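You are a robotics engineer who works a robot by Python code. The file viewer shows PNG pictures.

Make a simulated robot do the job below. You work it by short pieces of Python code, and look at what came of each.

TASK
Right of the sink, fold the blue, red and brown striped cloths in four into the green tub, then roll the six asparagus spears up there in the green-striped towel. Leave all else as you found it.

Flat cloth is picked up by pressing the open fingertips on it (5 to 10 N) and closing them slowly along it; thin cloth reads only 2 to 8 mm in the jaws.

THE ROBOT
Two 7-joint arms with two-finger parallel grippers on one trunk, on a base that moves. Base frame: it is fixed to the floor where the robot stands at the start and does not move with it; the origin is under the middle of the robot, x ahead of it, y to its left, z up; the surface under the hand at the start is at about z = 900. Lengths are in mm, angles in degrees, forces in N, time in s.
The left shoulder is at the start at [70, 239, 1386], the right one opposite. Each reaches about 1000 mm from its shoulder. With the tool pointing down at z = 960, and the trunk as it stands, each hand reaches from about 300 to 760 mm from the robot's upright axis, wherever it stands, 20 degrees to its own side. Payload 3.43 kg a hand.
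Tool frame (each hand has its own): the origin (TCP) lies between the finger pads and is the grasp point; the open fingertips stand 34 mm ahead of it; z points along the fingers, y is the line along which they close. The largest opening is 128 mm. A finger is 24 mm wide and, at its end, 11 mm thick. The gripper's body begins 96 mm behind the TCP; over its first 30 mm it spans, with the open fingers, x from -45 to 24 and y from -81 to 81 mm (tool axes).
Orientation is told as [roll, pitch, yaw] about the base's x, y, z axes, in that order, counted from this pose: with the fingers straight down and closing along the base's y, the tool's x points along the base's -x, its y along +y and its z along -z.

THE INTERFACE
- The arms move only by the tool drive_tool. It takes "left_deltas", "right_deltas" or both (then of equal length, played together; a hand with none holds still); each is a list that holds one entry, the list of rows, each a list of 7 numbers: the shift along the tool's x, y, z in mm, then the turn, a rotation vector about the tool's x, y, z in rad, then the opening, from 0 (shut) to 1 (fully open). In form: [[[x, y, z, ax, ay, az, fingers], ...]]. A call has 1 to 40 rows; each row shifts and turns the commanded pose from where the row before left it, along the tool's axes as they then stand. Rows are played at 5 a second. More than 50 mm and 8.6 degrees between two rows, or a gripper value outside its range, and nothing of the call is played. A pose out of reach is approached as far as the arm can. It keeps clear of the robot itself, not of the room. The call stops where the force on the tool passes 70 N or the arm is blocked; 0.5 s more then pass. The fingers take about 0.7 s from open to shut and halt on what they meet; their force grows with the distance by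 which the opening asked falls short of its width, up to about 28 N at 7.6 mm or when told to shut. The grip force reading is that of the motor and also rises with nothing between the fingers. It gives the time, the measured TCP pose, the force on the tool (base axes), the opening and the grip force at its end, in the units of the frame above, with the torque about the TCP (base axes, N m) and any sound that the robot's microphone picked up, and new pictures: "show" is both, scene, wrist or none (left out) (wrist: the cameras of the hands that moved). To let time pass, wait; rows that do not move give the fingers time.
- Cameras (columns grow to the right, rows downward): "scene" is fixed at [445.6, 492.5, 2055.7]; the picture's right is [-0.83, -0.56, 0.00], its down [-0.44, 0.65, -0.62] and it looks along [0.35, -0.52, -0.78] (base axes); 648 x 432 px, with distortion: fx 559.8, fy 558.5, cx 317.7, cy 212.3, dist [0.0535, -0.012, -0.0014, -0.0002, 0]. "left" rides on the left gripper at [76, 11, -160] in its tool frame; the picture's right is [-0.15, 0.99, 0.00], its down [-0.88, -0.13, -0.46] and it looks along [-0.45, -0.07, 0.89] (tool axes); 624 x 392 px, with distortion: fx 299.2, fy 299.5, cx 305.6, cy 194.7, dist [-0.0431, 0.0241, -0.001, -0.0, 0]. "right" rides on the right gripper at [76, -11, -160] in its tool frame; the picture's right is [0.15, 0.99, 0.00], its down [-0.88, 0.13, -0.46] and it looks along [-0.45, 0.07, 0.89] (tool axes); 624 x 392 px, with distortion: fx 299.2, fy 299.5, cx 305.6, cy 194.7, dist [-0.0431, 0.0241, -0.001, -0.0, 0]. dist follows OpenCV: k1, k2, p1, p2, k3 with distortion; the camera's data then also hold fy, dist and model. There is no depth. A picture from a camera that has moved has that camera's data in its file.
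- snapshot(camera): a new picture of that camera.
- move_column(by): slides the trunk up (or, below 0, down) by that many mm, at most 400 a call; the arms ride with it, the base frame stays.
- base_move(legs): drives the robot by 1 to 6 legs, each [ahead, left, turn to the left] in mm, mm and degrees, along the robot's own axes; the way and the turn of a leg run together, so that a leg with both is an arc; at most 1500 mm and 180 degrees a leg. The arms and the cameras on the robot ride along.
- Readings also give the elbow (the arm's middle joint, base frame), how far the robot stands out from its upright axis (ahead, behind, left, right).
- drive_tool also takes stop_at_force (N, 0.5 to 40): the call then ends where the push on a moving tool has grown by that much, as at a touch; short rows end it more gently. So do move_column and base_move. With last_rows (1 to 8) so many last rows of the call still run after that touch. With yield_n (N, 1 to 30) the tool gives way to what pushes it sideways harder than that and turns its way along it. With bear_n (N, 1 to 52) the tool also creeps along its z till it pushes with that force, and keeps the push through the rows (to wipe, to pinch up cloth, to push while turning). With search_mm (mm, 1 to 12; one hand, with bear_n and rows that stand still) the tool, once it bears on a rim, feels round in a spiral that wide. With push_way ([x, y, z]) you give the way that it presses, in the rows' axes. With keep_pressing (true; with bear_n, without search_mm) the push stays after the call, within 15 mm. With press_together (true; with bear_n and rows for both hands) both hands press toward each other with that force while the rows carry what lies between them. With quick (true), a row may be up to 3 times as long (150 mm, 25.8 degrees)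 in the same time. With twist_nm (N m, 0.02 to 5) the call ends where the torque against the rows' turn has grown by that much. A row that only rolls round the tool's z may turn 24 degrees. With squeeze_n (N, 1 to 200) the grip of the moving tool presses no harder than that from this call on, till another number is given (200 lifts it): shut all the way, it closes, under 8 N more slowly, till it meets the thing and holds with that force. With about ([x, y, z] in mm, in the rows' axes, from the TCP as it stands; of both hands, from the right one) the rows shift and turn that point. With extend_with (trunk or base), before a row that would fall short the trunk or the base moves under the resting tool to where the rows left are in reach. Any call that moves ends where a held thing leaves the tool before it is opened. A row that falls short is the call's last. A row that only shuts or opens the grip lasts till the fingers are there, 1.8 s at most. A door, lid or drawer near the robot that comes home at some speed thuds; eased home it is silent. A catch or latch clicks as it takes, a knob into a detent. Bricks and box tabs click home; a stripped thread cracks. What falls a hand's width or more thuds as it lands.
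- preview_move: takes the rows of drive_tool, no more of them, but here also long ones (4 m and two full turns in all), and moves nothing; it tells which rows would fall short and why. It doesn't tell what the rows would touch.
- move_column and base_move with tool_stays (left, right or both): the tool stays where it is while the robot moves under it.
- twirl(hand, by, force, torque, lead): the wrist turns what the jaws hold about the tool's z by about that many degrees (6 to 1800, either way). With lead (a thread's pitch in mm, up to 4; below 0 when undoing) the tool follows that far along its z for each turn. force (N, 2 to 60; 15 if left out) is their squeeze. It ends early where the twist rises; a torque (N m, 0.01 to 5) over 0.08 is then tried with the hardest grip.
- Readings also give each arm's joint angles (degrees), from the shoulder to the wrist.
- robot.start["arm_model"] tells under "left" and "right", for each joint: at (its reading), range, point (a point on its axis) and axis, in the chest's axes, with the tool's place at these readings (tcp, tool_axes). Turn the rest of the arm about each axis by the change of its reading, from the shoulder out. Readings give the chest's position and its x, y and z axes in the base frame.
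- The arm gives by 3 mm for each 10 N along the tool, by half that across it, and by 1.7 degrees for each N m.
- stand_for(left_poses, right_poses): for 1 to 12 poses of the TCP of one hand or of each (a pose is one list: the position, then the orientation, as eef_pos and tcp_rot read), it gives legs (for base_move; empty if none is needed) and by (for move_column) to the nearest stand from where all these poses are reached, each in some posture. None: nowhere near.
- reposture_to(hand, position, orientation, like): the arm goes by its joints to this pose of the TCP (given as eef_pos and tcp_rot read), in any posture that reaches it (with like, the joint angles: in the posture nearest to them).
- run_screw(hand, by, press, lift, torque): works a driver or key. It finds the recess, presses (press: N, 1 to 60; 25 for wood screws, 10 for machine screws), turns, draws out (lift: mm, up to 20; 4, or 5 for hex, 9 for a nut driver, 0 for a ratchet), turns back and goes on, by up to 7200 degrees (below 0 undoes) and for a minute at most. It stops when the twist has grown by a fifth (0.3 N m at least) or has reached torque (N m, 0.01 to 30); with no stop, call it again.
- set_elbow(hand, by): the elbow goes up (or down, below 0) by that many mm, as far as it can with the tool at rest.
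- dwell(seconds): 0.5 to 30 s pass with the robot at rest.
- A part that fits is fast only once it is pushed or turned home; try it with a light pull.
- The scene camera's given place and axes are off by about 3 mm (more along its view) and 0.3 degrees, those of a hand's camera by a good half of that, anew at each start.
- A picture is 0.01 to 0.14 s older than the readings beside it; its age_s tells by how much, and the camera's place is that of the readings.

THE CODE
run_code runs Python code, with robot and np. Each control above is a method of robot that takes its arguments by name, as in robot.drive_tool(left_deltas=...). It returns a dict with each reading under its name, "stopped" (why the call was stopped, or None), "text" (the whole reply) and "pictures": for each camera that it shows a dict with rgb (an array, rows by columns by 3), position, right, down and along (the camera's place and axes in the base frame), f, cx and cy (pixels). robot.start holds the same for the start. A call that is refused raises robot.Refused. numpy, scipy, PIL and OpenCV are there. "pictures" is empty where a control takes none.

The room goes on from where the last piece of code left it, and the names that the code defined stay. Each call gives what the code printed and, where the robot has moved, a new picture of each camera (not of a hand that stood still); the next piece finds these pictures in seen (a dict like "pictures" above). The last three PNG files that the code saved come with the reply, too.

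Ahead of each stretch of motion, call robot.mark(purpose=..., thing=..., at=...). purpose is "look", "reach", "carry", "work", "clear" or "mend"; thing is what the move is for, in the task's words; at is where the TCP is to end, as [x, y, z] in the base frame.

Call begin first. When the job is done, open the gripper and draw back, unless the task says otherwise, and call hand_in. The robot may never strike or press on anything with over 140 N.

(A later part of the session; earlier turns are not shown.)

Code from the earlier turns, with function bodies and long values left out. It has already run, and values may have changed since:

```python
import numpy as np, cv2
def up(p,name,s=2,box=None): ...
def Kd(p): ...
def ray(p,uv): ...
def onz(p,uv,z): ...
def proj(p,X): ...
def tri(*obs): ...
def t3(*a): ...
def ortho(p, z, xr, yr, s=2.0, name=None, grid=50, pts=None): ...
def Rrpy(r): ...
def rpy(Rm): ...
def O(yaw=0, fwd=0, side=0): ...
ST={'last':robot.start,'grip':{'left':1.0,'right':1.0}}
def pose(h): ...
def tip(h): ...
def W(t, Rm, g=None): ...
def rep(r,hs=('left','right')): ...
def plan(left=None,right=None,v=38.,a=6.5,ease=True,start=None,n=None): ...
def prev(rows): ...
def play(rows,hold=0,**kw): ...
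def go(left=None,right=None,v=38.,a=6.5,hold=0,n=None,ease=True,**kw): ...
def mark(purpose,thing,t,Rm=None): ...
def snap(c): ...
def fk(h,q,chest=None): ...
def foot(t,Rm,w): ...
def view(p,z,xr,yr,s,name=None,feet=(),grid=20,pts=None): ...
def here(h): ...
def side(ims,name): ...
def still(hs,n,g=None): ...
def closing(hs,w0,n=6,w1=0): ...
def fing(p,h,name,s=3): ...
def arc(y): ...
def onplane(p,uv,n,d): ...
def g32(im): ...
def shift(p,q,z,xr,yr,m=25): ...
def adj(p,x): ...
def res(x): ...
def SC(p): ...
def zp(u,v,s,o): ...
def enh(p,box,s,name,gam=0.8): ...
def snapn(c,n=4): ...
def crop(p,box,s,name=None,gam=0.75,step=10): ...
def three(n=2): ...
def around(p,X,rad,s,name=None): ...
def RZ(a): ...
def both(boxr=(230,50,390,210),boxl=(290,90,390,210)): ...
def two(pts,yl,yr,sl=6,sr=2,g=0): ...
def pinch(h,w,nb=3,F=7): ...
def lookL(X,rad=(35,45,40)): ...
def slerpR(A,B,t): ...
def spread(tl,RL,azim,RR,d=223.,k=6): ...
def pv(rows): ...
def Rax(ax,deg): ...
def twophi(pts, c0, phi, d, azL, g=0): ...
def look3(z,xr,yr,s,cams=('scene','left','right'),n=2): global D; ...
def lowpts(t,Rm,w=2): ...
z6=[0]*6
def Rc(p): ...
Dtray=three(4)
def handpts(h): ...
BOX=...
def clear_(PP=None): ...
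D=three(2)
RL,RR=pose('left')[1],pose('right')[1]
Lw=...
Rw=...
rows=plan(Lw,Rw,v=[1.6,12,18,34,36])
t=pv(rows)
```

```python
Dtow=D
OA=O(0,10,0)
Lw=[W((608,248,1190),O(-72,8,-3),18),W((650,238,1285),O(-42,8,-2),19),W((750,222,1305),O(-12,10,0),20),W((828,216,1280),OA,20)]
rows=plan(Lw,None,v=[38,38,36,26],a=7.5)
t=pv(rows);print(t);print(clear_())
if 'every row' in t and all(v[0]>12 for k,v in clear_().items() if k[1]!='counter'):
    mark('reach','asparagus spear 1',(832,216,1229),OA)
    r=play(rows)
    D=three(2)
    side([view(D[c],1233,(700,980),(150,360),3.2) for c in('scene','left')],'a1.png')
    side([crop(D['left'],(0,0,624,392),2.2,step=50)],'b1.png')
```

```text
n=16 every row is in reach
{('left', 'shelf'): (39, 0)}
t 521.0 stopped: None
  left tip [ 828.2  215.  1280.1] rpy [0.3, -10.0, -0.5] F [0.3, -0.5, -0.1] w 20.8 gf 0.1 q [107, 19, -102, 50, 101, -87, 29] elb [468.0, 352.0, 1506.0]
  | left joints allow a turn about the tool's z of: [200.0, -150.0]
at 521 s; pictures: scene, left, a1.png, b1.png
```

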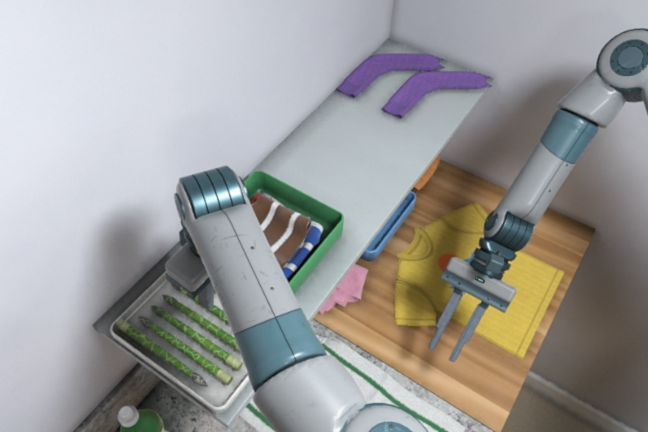

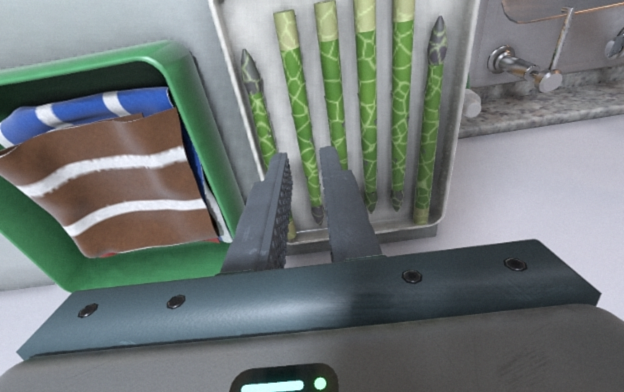

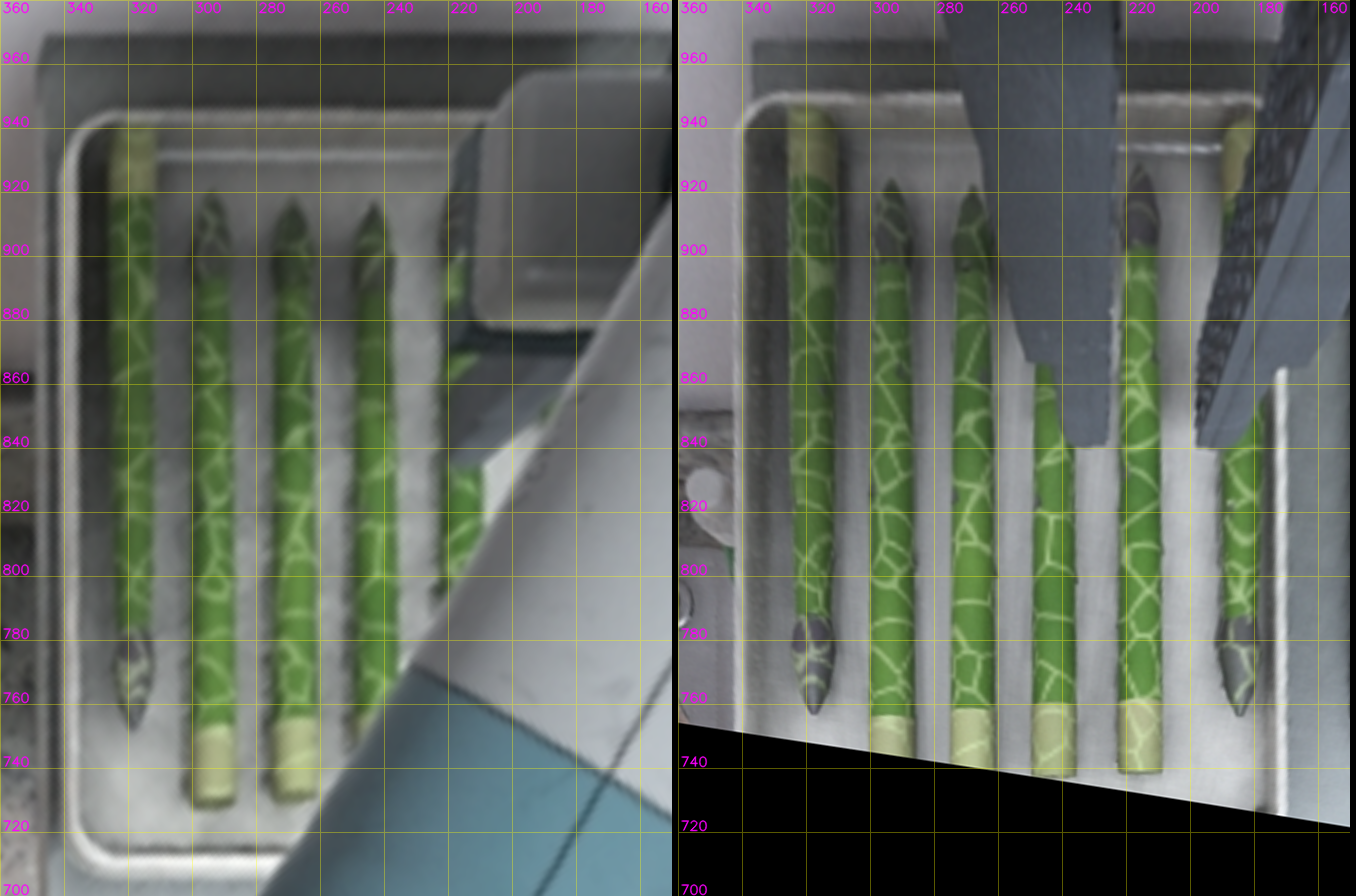

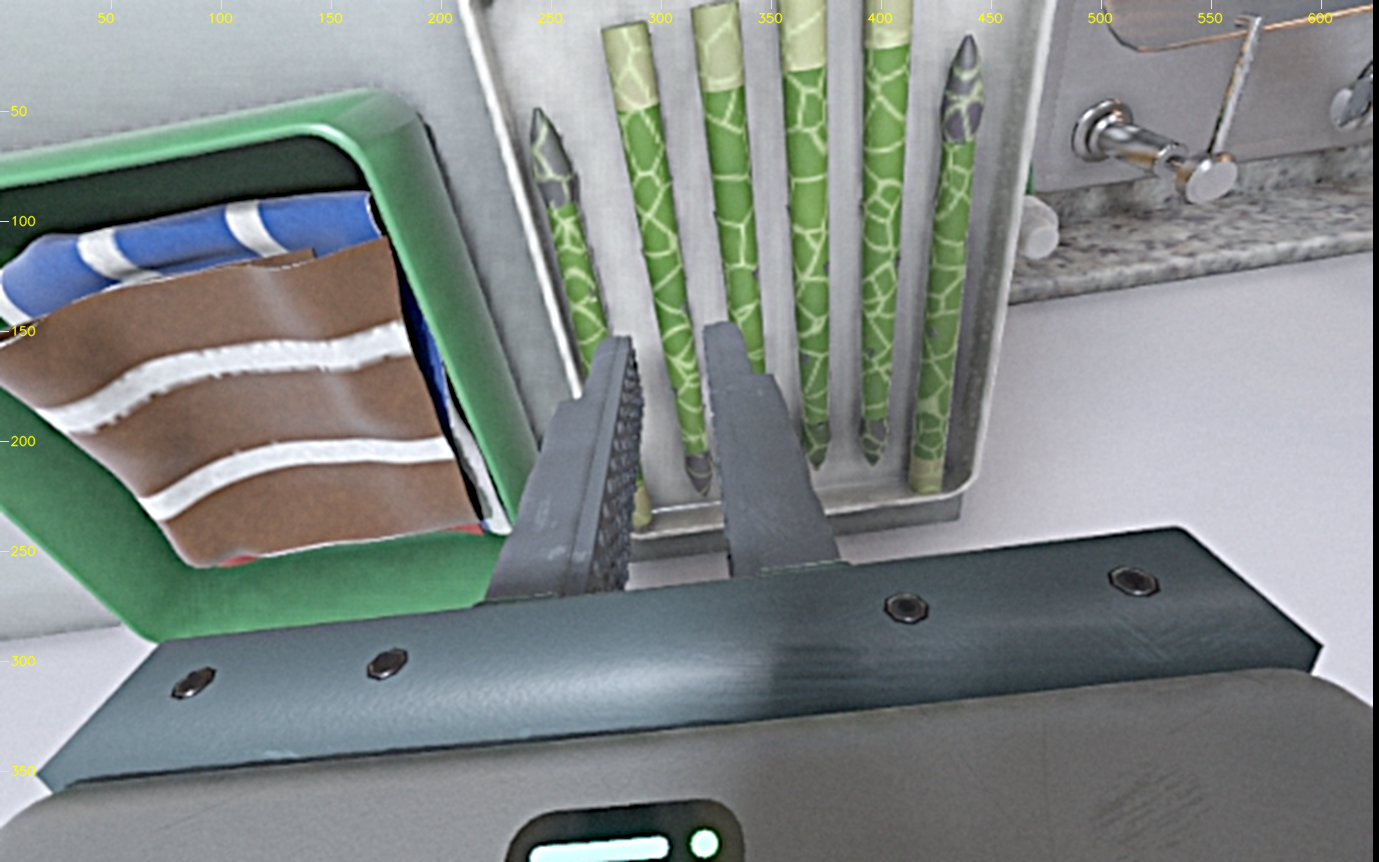

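```python
rows=plan([W((829,215.4,1245),OA,19),W((829,215.4,1222),OA,19)],None,v=[9,3],ease=False)
Rl=ST['PP']['left'][1][-1]
up=list(Rl.T@np.array([0,0,2.0]))
rows['left'].append([float(x) for x in up]+[0,0,0,19/128])
r=play(rows,stop_at_force=3,last_rows=1)
print(r['text'][:600])
D=three(1)
side([crop(D['left'],(200,60,420,270),4,step=20)],'b2.png')
```

```text
t 524.4 stopped: None
  left tip [ 829.4  215.7 1236.8] rpy [-0.1, -10.1, 0.6] F [0.6, -0.4, -0.4] w 17.7 gf 0.1 q [105, 21, -104, 53, 101, -83, 32] elb [470.0, 362.0, 1487.0]
  | left joints allow a turn about the tool's z of: [200.0, -140.0]
  | a touch in row 9; it went on from row 13
time: 524.4
left_eef_pos: [823.4, 215.7, 1270.3]
left_tcp_rot: [-0.1, -10.1, 0.6]
left_contact_force: [0.6, -0.4, -0.4]
left_torque: [0.09, 0.07, -0.01]
left_grip_width: 17.7
left_grasp_force: 0.1
left_joint angles: [104.8, 20.8, -103.5, 53.0, 100.6, -83.0, 31.7]
left_elbow: [470.0, 362.0, 1487.0]
right_eef_pos: [500.8, -46.9, 1062.0]
right_tcp_rot: [-0.3, 49.9, -90.4]
right_contact_force: [0.7, -3.0, -0.5]
right_torque: [0.4, 0.05, 0.1]
right_grip_width: 31.7
right_grasp_force: 0.0
right_joint angles: [106.2, 31.4, -145.0, 117.7, -134.5, -8.3, 30.3]
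right_elbow: [438.0, -447.0, 1468.0]
left j
at 524 s; pictures: scene, left, b2.png
```

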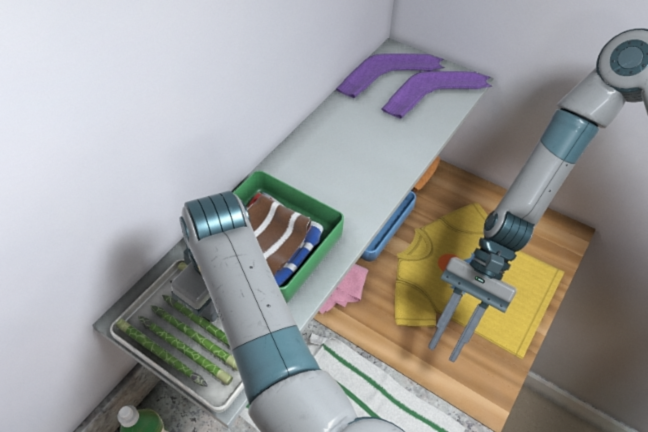

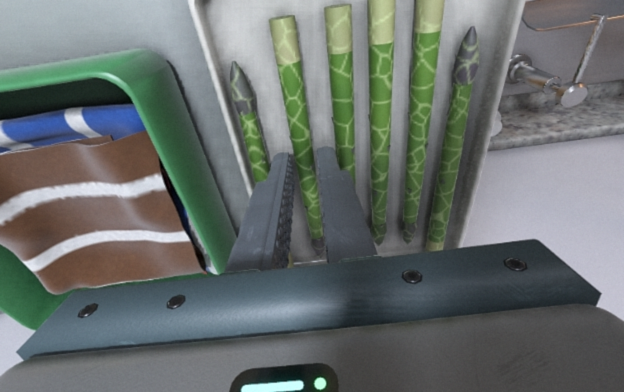

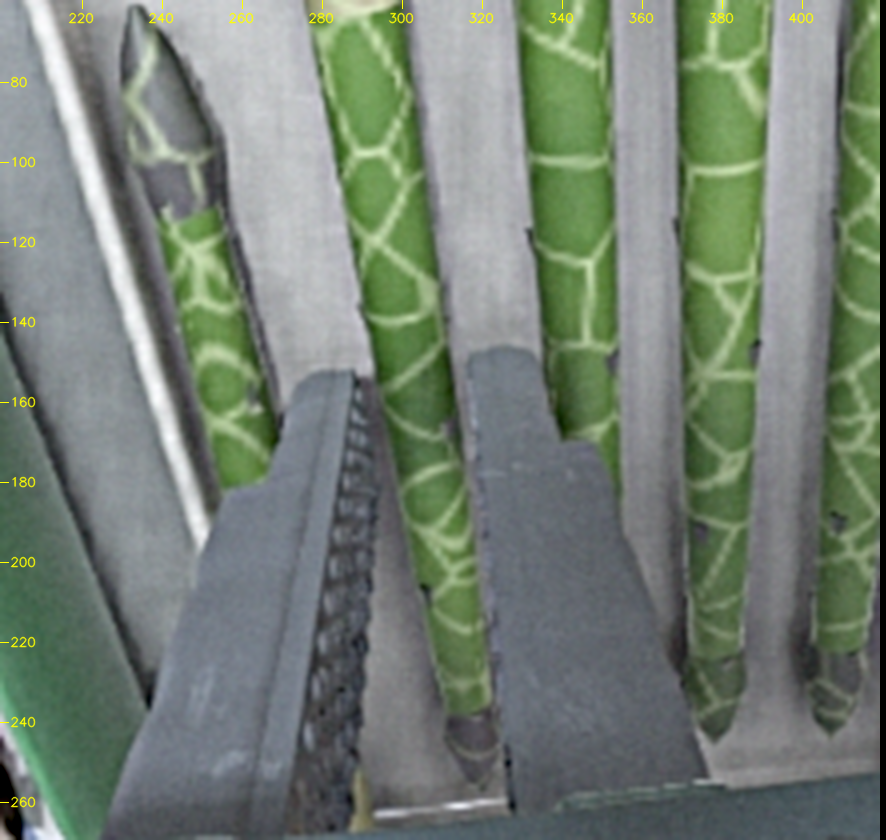

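```python
Dn=three(3)
print(Dtray['left']['position'],Dn['left']['position'])
ims=[]
for z in (1230,1236,1242):
    a=view(Dtray['left'],z,(730,860),(165,335),3.2,grid=1000);b=view(Dn['left'],z,(730,860),(165,335),3.2,grid=1000)
    ims.append(np.vstack([a,b]))
side(ims,'n4.png')
side([crop(Dtray['left'],(330,10,610,210),3,step=20),crop(Dn['left'],(200,0,500,200),3,step=20)],'n5.png')
```

```text
[ 651.6  356.4 1497. ] [ 720.4  226.4 1413.6]
at 524 s; pictures: n4.png, n5.png
```

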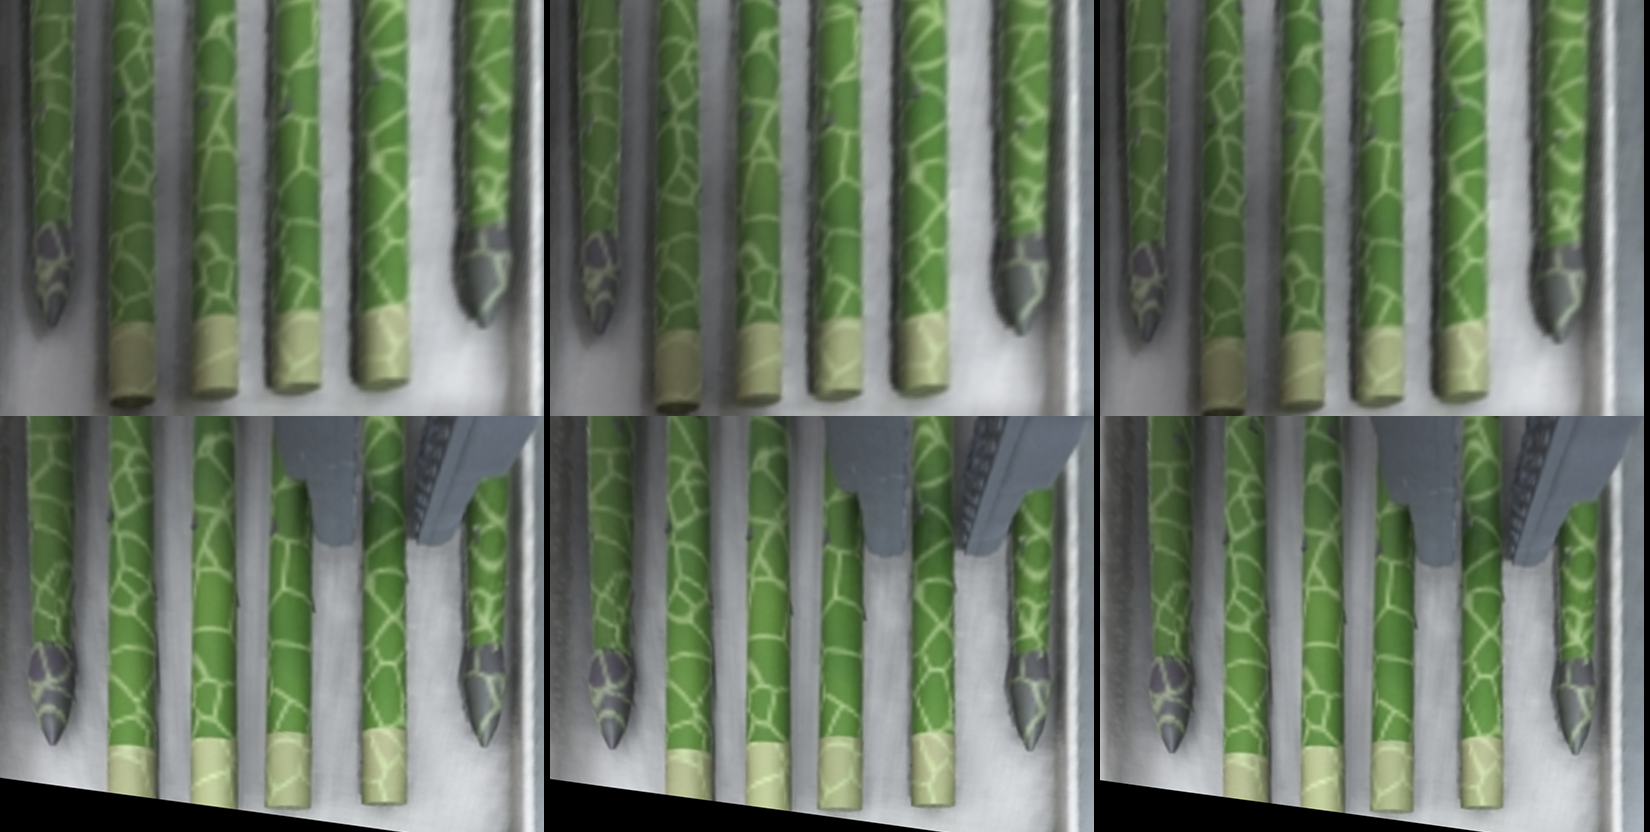

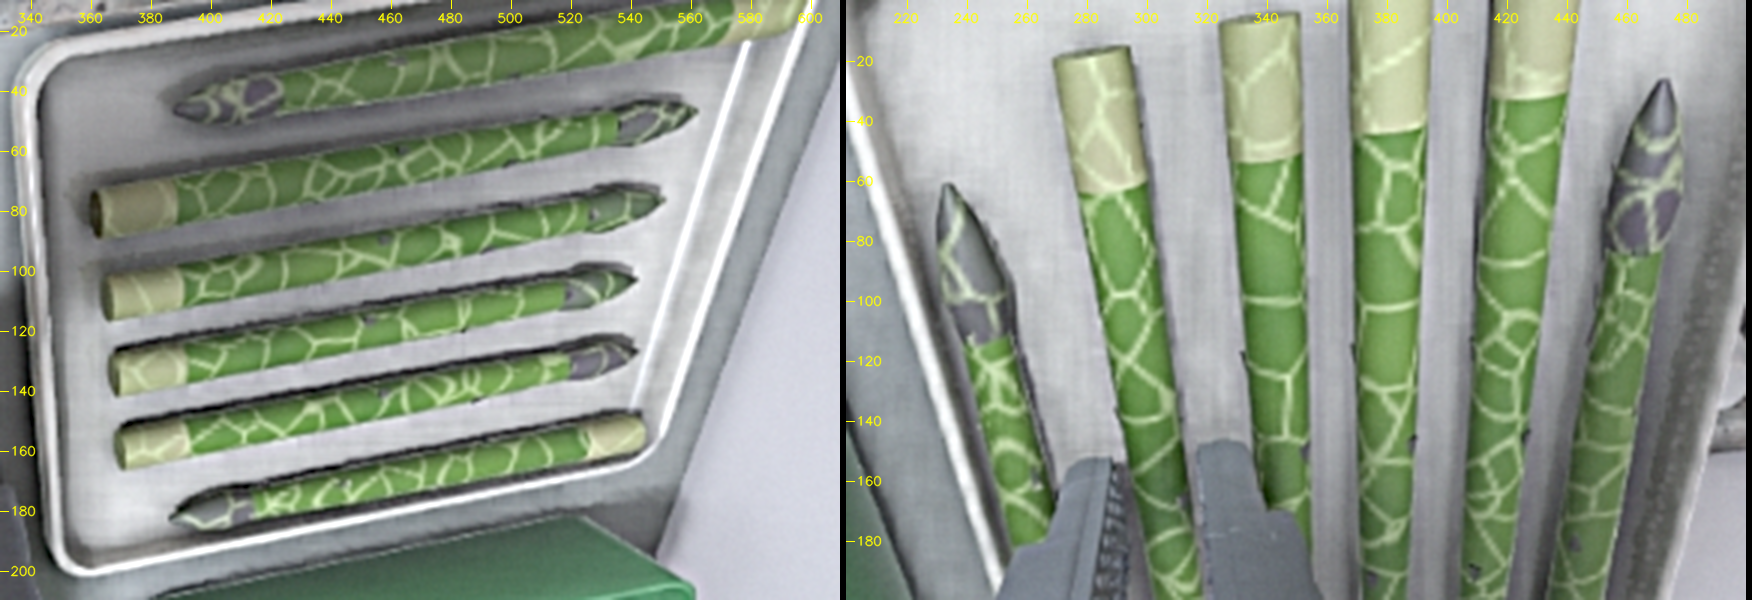

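```python
rows=plan([W((829,215.2,1221),OA,18)],None,v=3,ease=False)
rows['left'].append([float(x) for x in up]+[0,0,0,18/128])
r=play(rows,stop_at_force=3.5,last_rows=1)
D=three(1)
side([crop(D['left'],(200,60,420,270),4,step=20)],'b3.png')
```

```text
t 526.2 stopped: stopped in row 7 (left hand): the force on the tool changed by as much as was asked; the commanded pose now lies on the row's line, as far along as the tool got
  left tip [ 828.6  215.4 1226.3] rpy [-0.1, -10.0, 0.0] F [0.1, -0.2, 0.9] w 17.7 gf 0.5 q [104, 21, -103, 54, 100, -82, 32] elb [471.0, 364.0, 1480.0]
  | left joints allow a turn about the tool's z of: [200.0, -140.0]
  | stopped in row 7 (left hand): the force on the tool changed by as much as was asked; the commanded pose now lies on the row's line, as far along as the tool got
at 526 s; pictures: scene, left, b3.png
```

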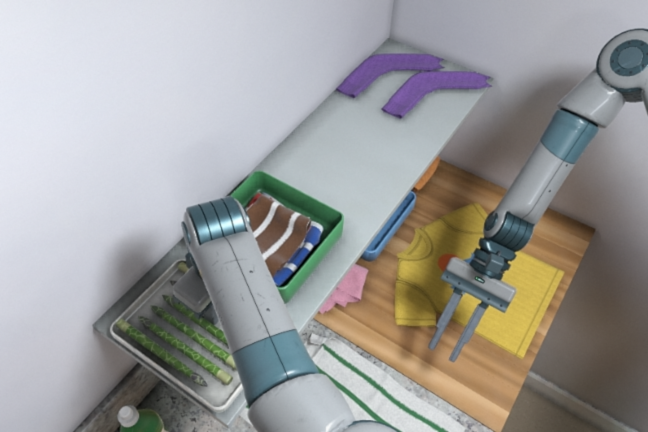

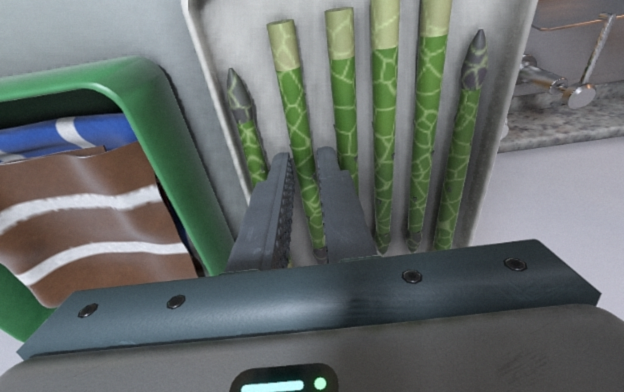

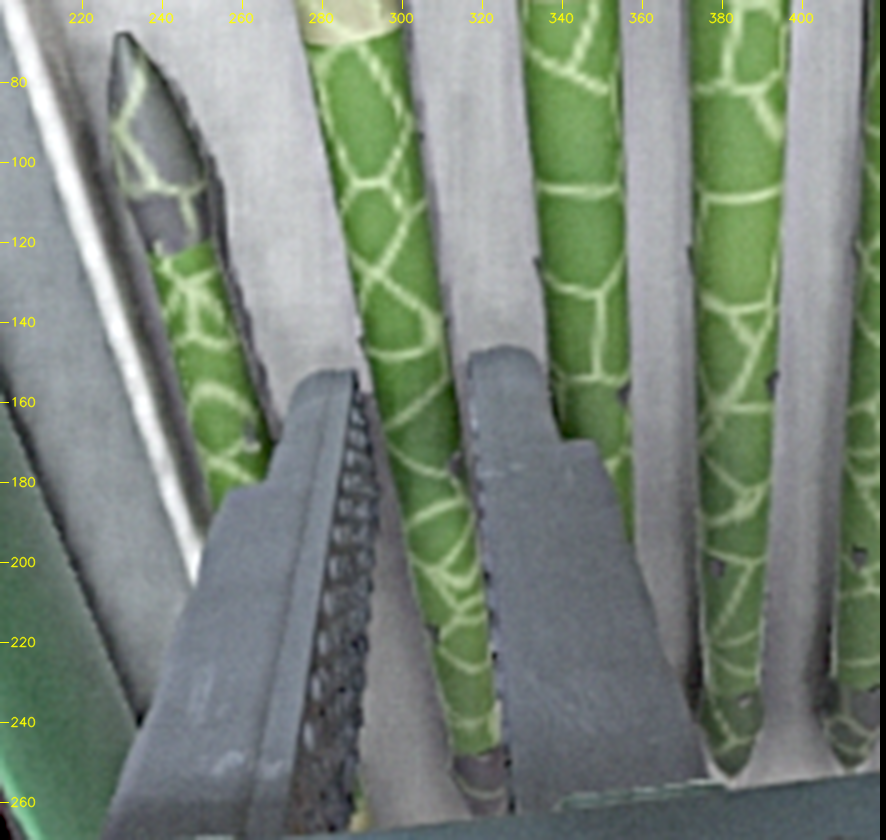

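```python
r=play({'left':[[0,0,0,0,0,0,0]]},squeeze_n=7)
OP=O(-90,0,-10)
def carry_wps(p0,pl,Rp=OP,RA=OA):
    x0,y0,z0=p0;x,y,z=pl
    return [W((x0-1,y0,z0+22),RA),W((x0-35,y0,1290),RA),W((660,(2*y0+y)/3,1290),RZ(-40)@RA),W((575,(y0+2*y)/3,1200),RZ(-78)@RA),W((x+8,y,1020),Rp),W((x,y,z+22),Rp),W((x,y,z),Rp)]
Lw=carry_wps(tip('left'),(521,158,921))
rows=plan(Lw,None,v=[14,30,40,42,44,32,9],a=7.5)
print(pv(rows));print(clear_())
def spear_clear(off=(-91,100)):
    Tt,Rt=ST['PP']['left'];ax0=Rt[0].T@np.array([1.,0,0]);out={}
    Pw=Tt[:,None,:]+np.array([0,0,3.7])+np.einsum('kij,j,n->kni',Rt,ax0,np.linspace(*off,12))
    for n_ in('shelf','tub','tray','jug'):
        lo,hi=BOX[n_];d=np.linalg.norm(np.maximum(np.maximum(np.array(lo)-Pw,Pw-np.array(hi)),0),axis=2).min(1)-7
        out[n_]=d.round().astype(int).tolist()
    return out
print(spear_clear())
```

```text
t 526.9 stopped: None
  left tip [ 828.7  215.2 1226.3] rpy [0.0, -9.9, -0.5] F [0.7, -0.3, -0.1] w 14.8 gf 5.7 q [104, 21, -103, 54, 100, -83, 31] elb [471.0, 363.0, 1480.0]
  | left_mean force: [0.58, -0.19, 0.39]
  | right_mean force: [0.43, -2.98, -0.5]
  | left joints allow a turn about the tool's z of: [200.0, -140.0]
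n=29 every row is in reach
{}
{'shelf': [2, 6, 16, 31, 56, 66, 66, 66, 66, 66, 66, 66, 63, 55, 47, 50, 65, 84, 102, 126, 157, 190, 222, 248, 274, 294, 305, 312, 316, 317], 'tub': [63, 63, 63, 63, 64, 67, 62, 51, 37, 24, 17, 17, 22, 39, 62, 87, 109, 129, 150, 175, 206, 239, 269, 294, 319, 338, 348, 355, 359, 360], 'tray': [-7, -7, -7, 8, 33, 43, 43, 43, 43, 43, 43, 44, 46, 53, 66, 83, 102, 119, 136, 160, 188, 220, 249, 275, 302, 322, 332, 340, 344, 344], 'jug': [148, 152, 162, 178, 202, 212, 212, 212, 212, 212, 214, 218, 223, 224, 225, 226, 228, 231, 233, 236, 240, 249, 256, 261, 264, 266, 267, 267, 267, 267]}
at 527 s; pictures: scene, left
```

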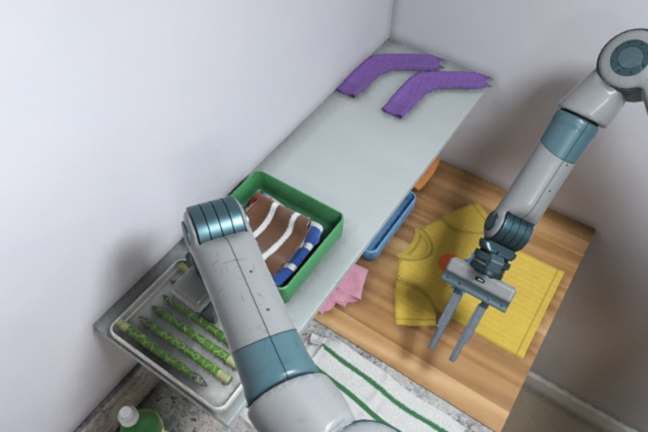

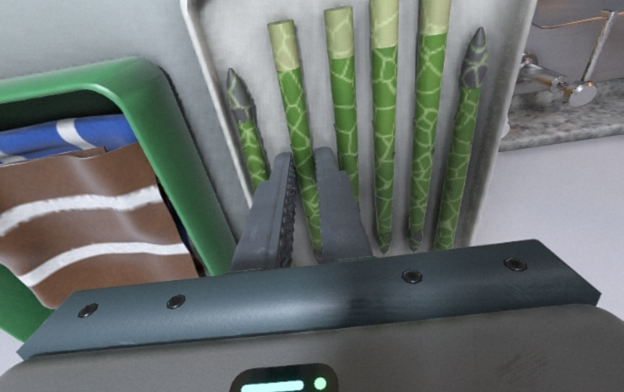

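```python
def carry_wps(p0,pl,Rp=OP,RA=OA):
    x0,y0,z0=p0;x,y,z=pl
    return [W((x0-1,y0,z0+22),RA),W((x0-35,y0,1292),RA),W((660,(3*y0+y)/4,1296),RZ(-34)@RA),W((580,(y0+2*y)/3,1200),RZ(-76)@RA),W((x+8,y,1020),Rp),W((x,y,z+22),Rp),W((x,y,z),Rp)]
Lw=carry_wps(tip('left'),(521,157,921))
rows=plan(Lw,None,v=[14,30,40,42,44,32,9],a=7.5)
t=pv(rows);print(t,clear_(),min(spear_clear()['tub']))
mark('carry','asparagus spear 1',Lw[-1][0],OP)
r=play(rows)
look3(924,(380,660),(10,300),1.9)
```

```text
n=29 every row is in reach {} 23
t 533.0 stopped: None
  left tip [520.5 155.3 920.5] rpy [-0.1, -10.2, -89.7] F [0.5, 0.1, -0.4] w 14.8 gf 5.3 q [78, 41, -107, 112, 75, -61, -16] elb [404.0, 498.0, 1311.0]
  | left joints allow a turn about the tool's z of: [160.0, -190.0]
at 533 s; pictures: scene, left, a.png, b.png
```

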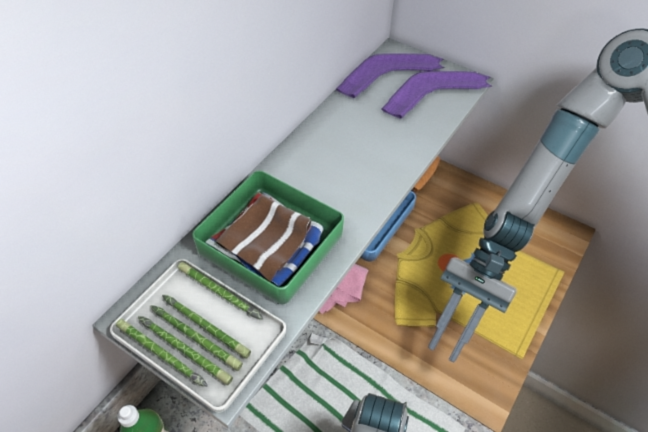

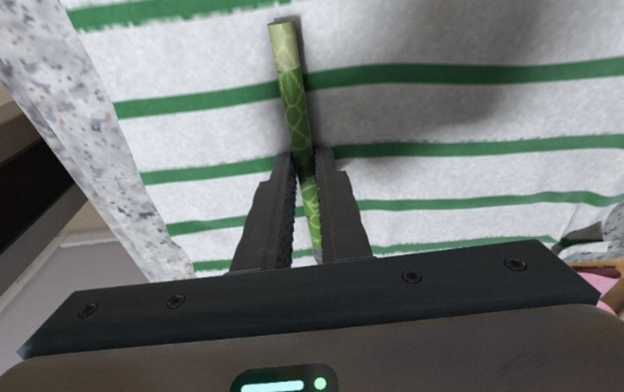

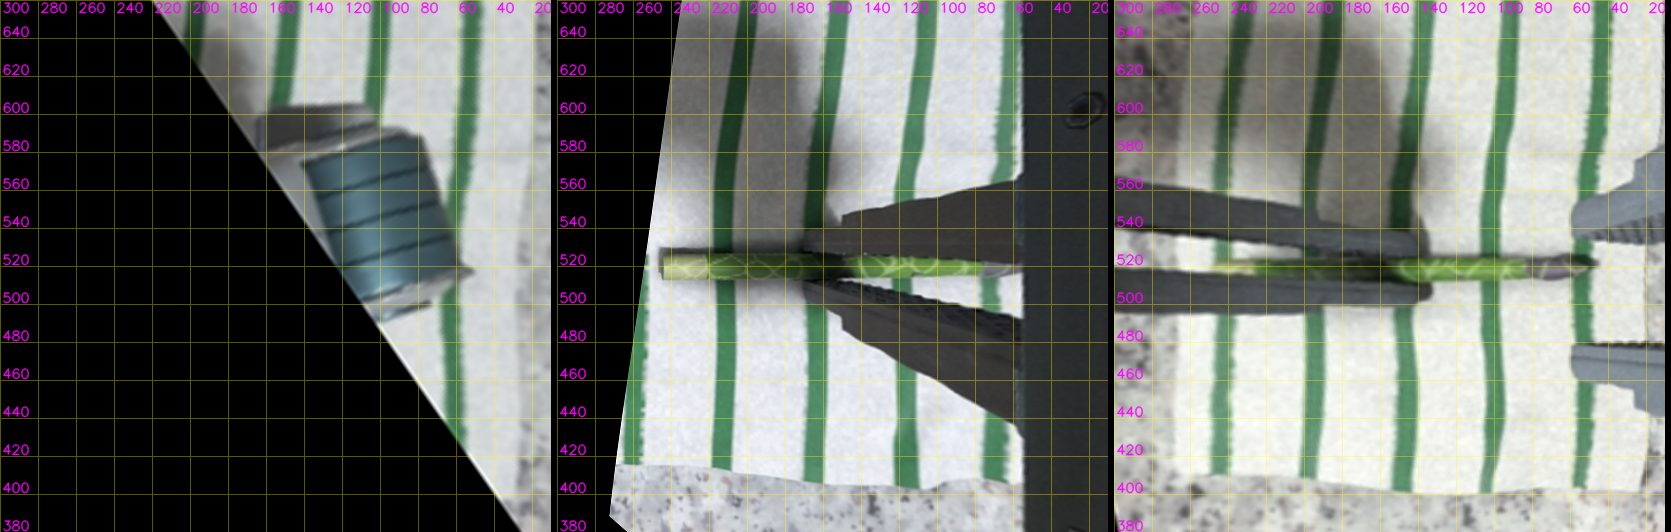

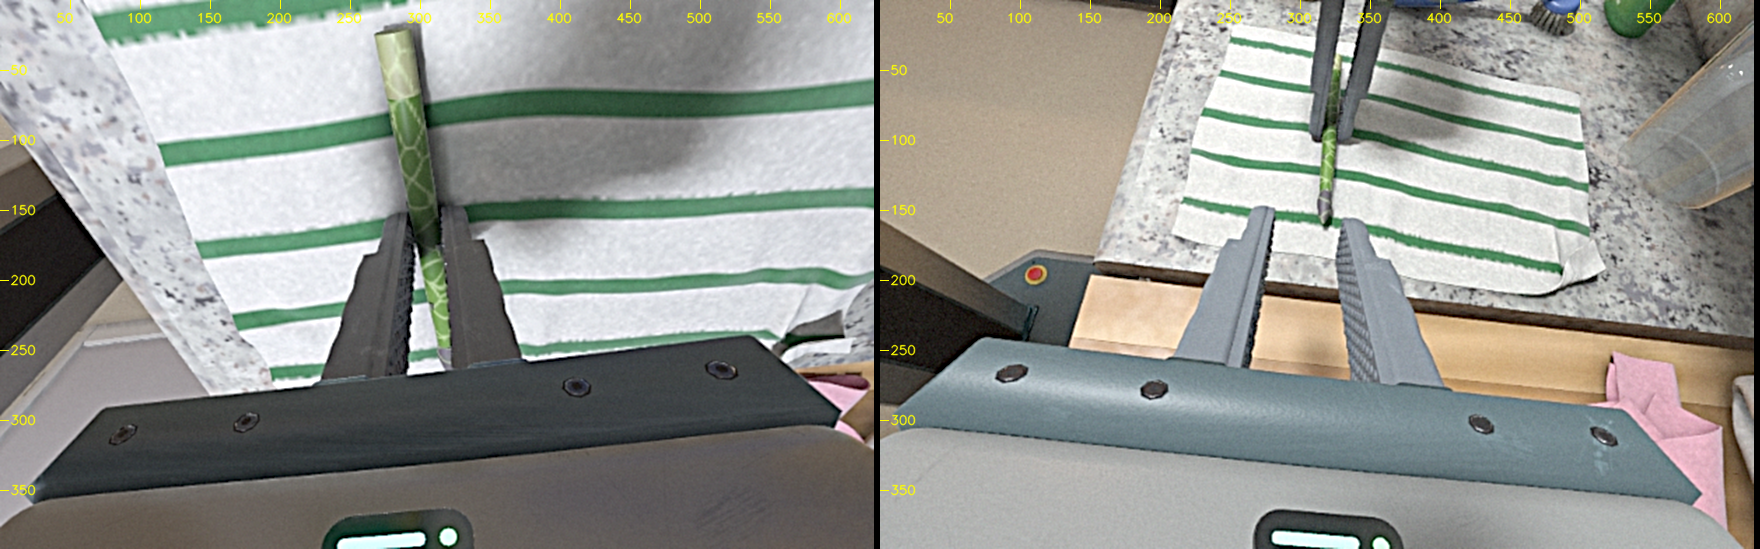

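```python
def back_wps(p0,pg,g=19,Rp=OP,RA=OA,zh=1262):
    x,y,z=p0;x0,y0,z0=pg
    return [W((x,y,z+28),Rp,g),W((x+10,y+3,1030),Rp,g),W((585,(y0+2*y)/3,1200),RZ(-72)@RA,g),W((660,(3*y0+y)/4,1282),RZ(-34)@RA,g),W((x0-40,y0,1284),RA,g),W((x0,y0,zh),RA,g)]
def release_and_back(pg,thing,g=19,**kw):
    p0=tip('left')
    st={'left':(p0,pose('left')[1],g/128.)}
    rows=plan(back_wps(p0,pg,g,**kw),None,v=[16,38,45,44,42,22],a=7.8,start=st)
    t=pv(rows);c=clear_();print(t,c)
    assert 'every row' in t and all(v[0]>12 for k,v in c.items() if k[1]!='counter')
    mark('clear',thing[0],p0+[0,0,28],pose('left')[1])
    play({'left':[z6+[g/128.]]})
    mark('reach',thing[1],pg,kw.get('RA',OA))
    return play(rows)
def traylook(nm):
    global D
    D=three(3)
    side([view(D['left'],1230.5,(720,960),(160,350),3.8,grid=10),crop(D['right'],(250,20,420,190),5,step=20)],nm)
r=release_and_back((829,243,1226.5),('asparagus spear 1','asparagus spear 2'),g=20)
traylook('t1.png')
```

```text
n=26 every row is in reach {}
t 534.0 stopped: None
  left tip [520.2 155.7 920.6] rpy [-0.2, -10.2, -89.7] F [0.6, 0.1, -0.4] w 19.8 gf 0.1 q [78, 41, -107, 112, 75, -61, -16] elb [404.0, 498.0, 1311.0]
  | left_mean force: [0.53, 0.12, -0.41]
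  | right_mean force: [0.68, -2.15, -0.66]
  | left joints allow a turn about the tool's z of: [160.0, -190.0]
t 539.8 stopped: None
  left tip [ 829.1  241.8 1262.8] rpy [0.1, -10.2, -0.3] F [0.5, -0.2, -0.2] w 19.8 gf 0.0 q [106, 22, -102, 51, 100, -86, 28] elb [464.0, 372.0, 1494.0]
  | left joints allow a turn about the tool's z of: [200.0, -150.0]
at 540 s; pictures: scene, left, t1.png
```

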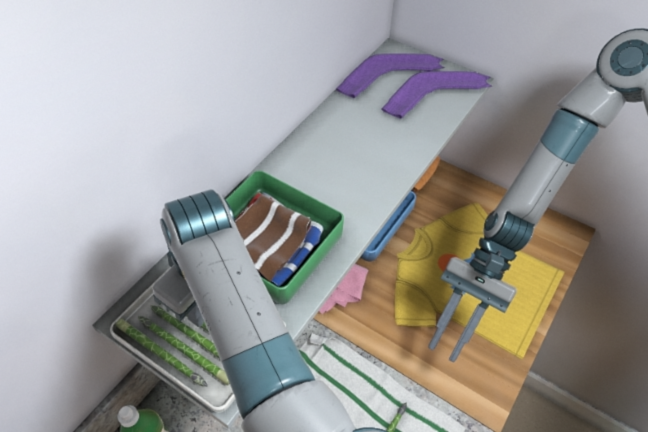

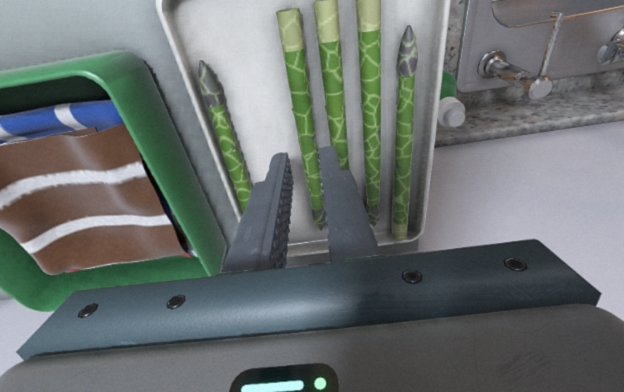

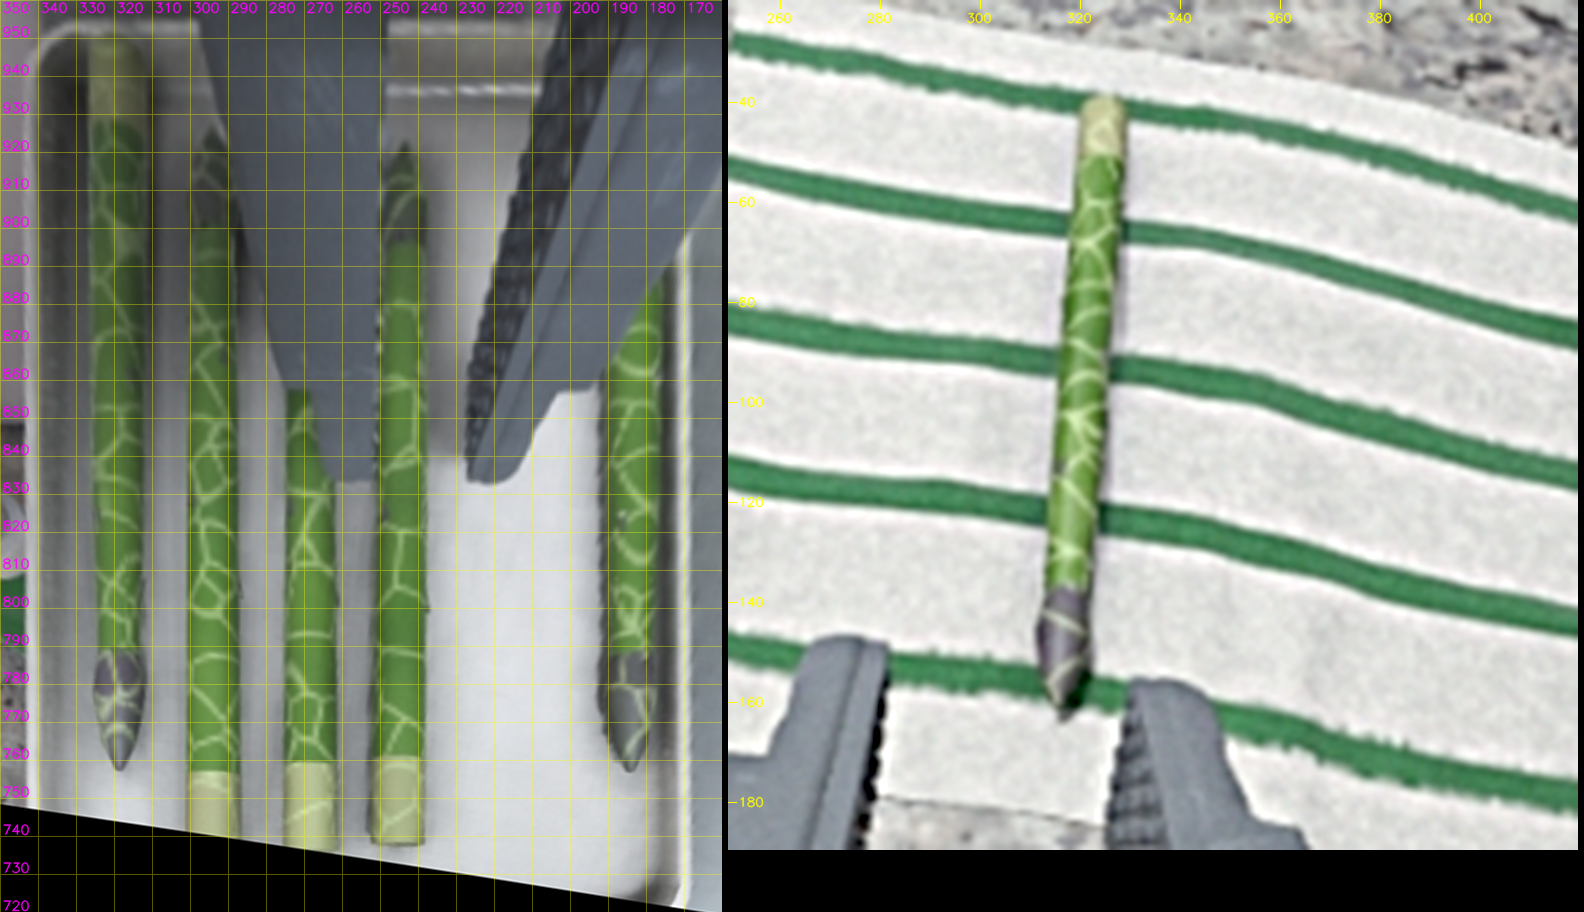

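```python
rows=plan([W((826,240.9,1242),OA,20),W((826,240.7,1226.8),OA,20)],None,v=[6,3],ease=False)
r=play(rows,stop_at_force=7)
traylook('t2.png')
```

```text
t 542.3 stopped: None
  left tip [ 825.7  240.3 1227.3] rpy [-0.1, -9.8, 0.2] F [0.7, -0.5, 0.5] w 19.8 gf 0.1 q [103, 24, -101, 54, 98, -84, 30] elb [466.0, 381.0, 1476.0]
  | left joints allow a turn about the tool's z of: [200.0, -140.0]
at 542 s; pictures: scene, left, t2.png
```

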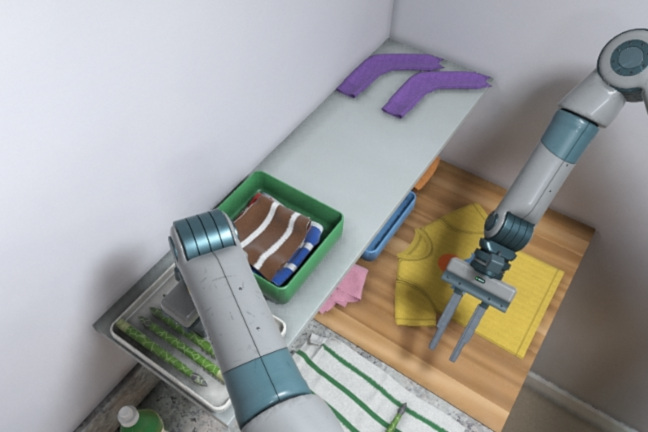

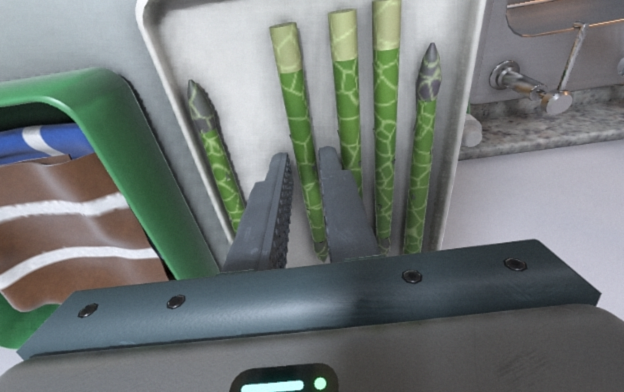

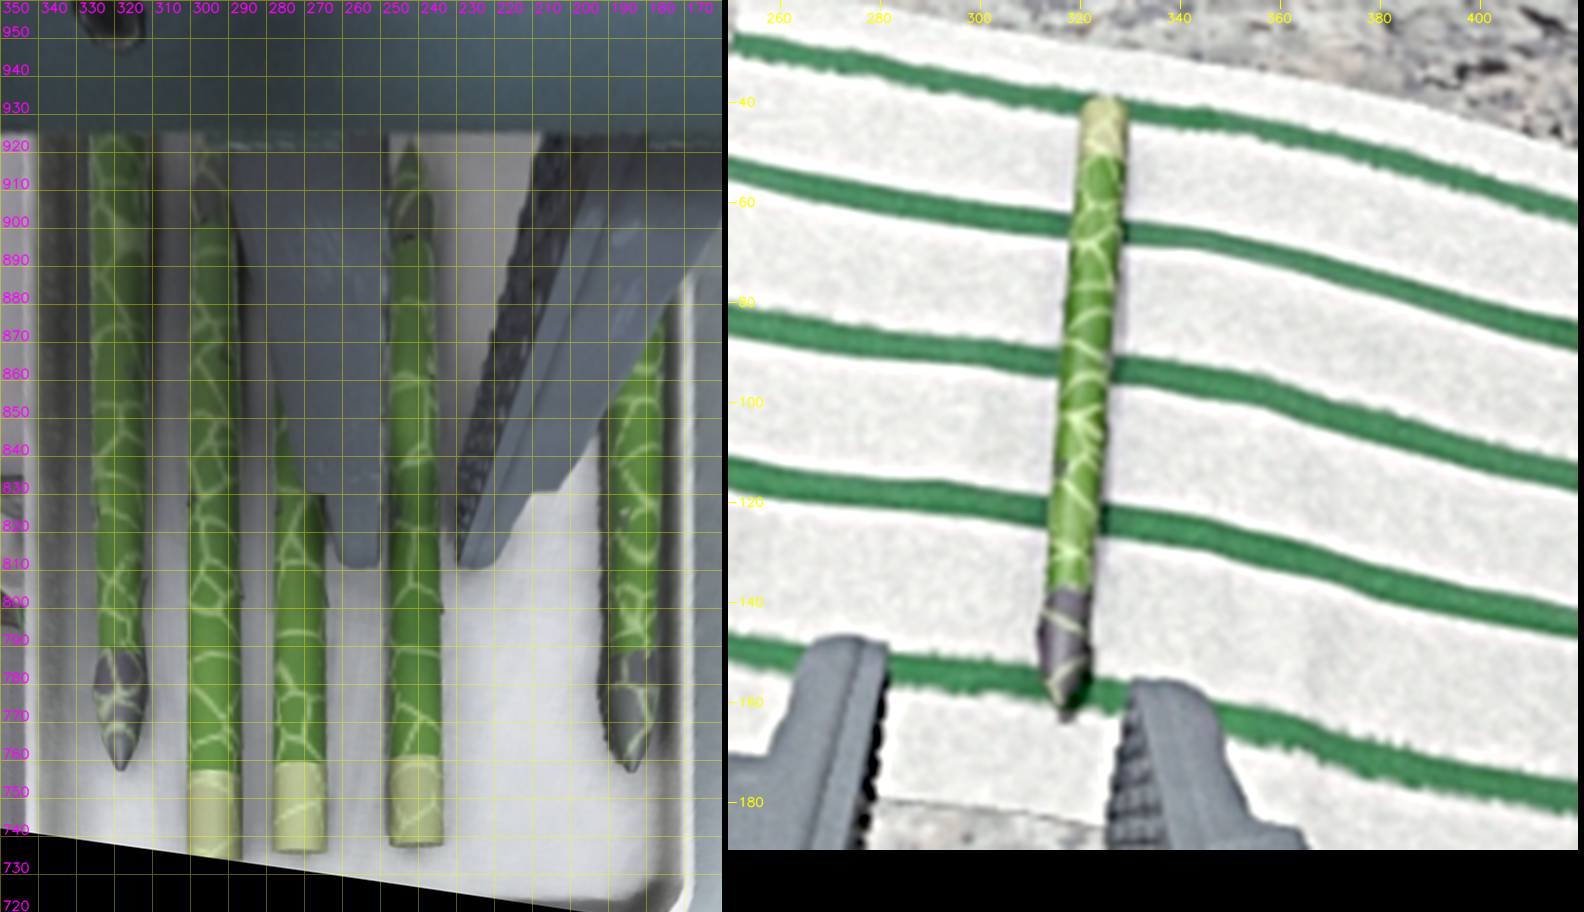

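```python
def grab_and_carry(pl,name,Rp=OP,RA=OA,vlast=9):
    r=play({'left':[[0,0,0,0,0,0,0]]},squeeze_n=7)
    w=r['left_grip_width']
    assert 11<w<19, w
    Lw=carry_wps(tip('left'),pl,Rp,RA)
    rows=plan(Lw,None,v=[14,30,40,42,44,32,vlast],a=7.5)
    t=pv(rows);c=clear_();print(t,c,min(spear_clear()['tub']))
    assert 'every row' in t and all(v[0]>12 for k,v in c.items() if k[1]!='counter')
    mark('carry',name,pl,Rp)
    return play(rows)
def pilelook(nm,z=924):
    global D
    D=three(3)
    side([view(D['left'],z,(470,610),(30,280),3.4,grid=10),crop(D['right'],(270,20,410,190),5,step=20)],nm)
r=grab_and_carry((553,154,920.5),'asparagus spear 2')
pilelook('p2.png')
```

```text
t 543.2 stopped: None
  left tip [ 826.1  241.2 1226.3] rpy [-0.1, -9.7, 0.2] F [0.4, -0.5, -0.2] w 14.8 gf 7.3 q [103, 24, -101, 54, 98, -84, 30] elb [466.0, 381.0, 1475.0]
  | left_mean force: [0.44, -0.49, 0.08]
  | right_mean force: [0.54, -2.38, -0.85]
  | left joints allow a turn about the tool's z of: [200.0, -140.0]
n=28 every row is in reach {} 26
t 549.1 stopped: None
  left tip [553.3 154.1 919.5] rpy [0.2, -9.9, -89.8] F [0.2, -0.1, -0.9] w 14.8 gf 7.1 q [79, 39, -107, 106, 78, -61, -20] elb [414.0, 486.0, 1311.0]
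  | left joints allow a turn about the tool's z of: [150.0, -200.0]
at 549 s; pictures: scene, left, p2.png
```

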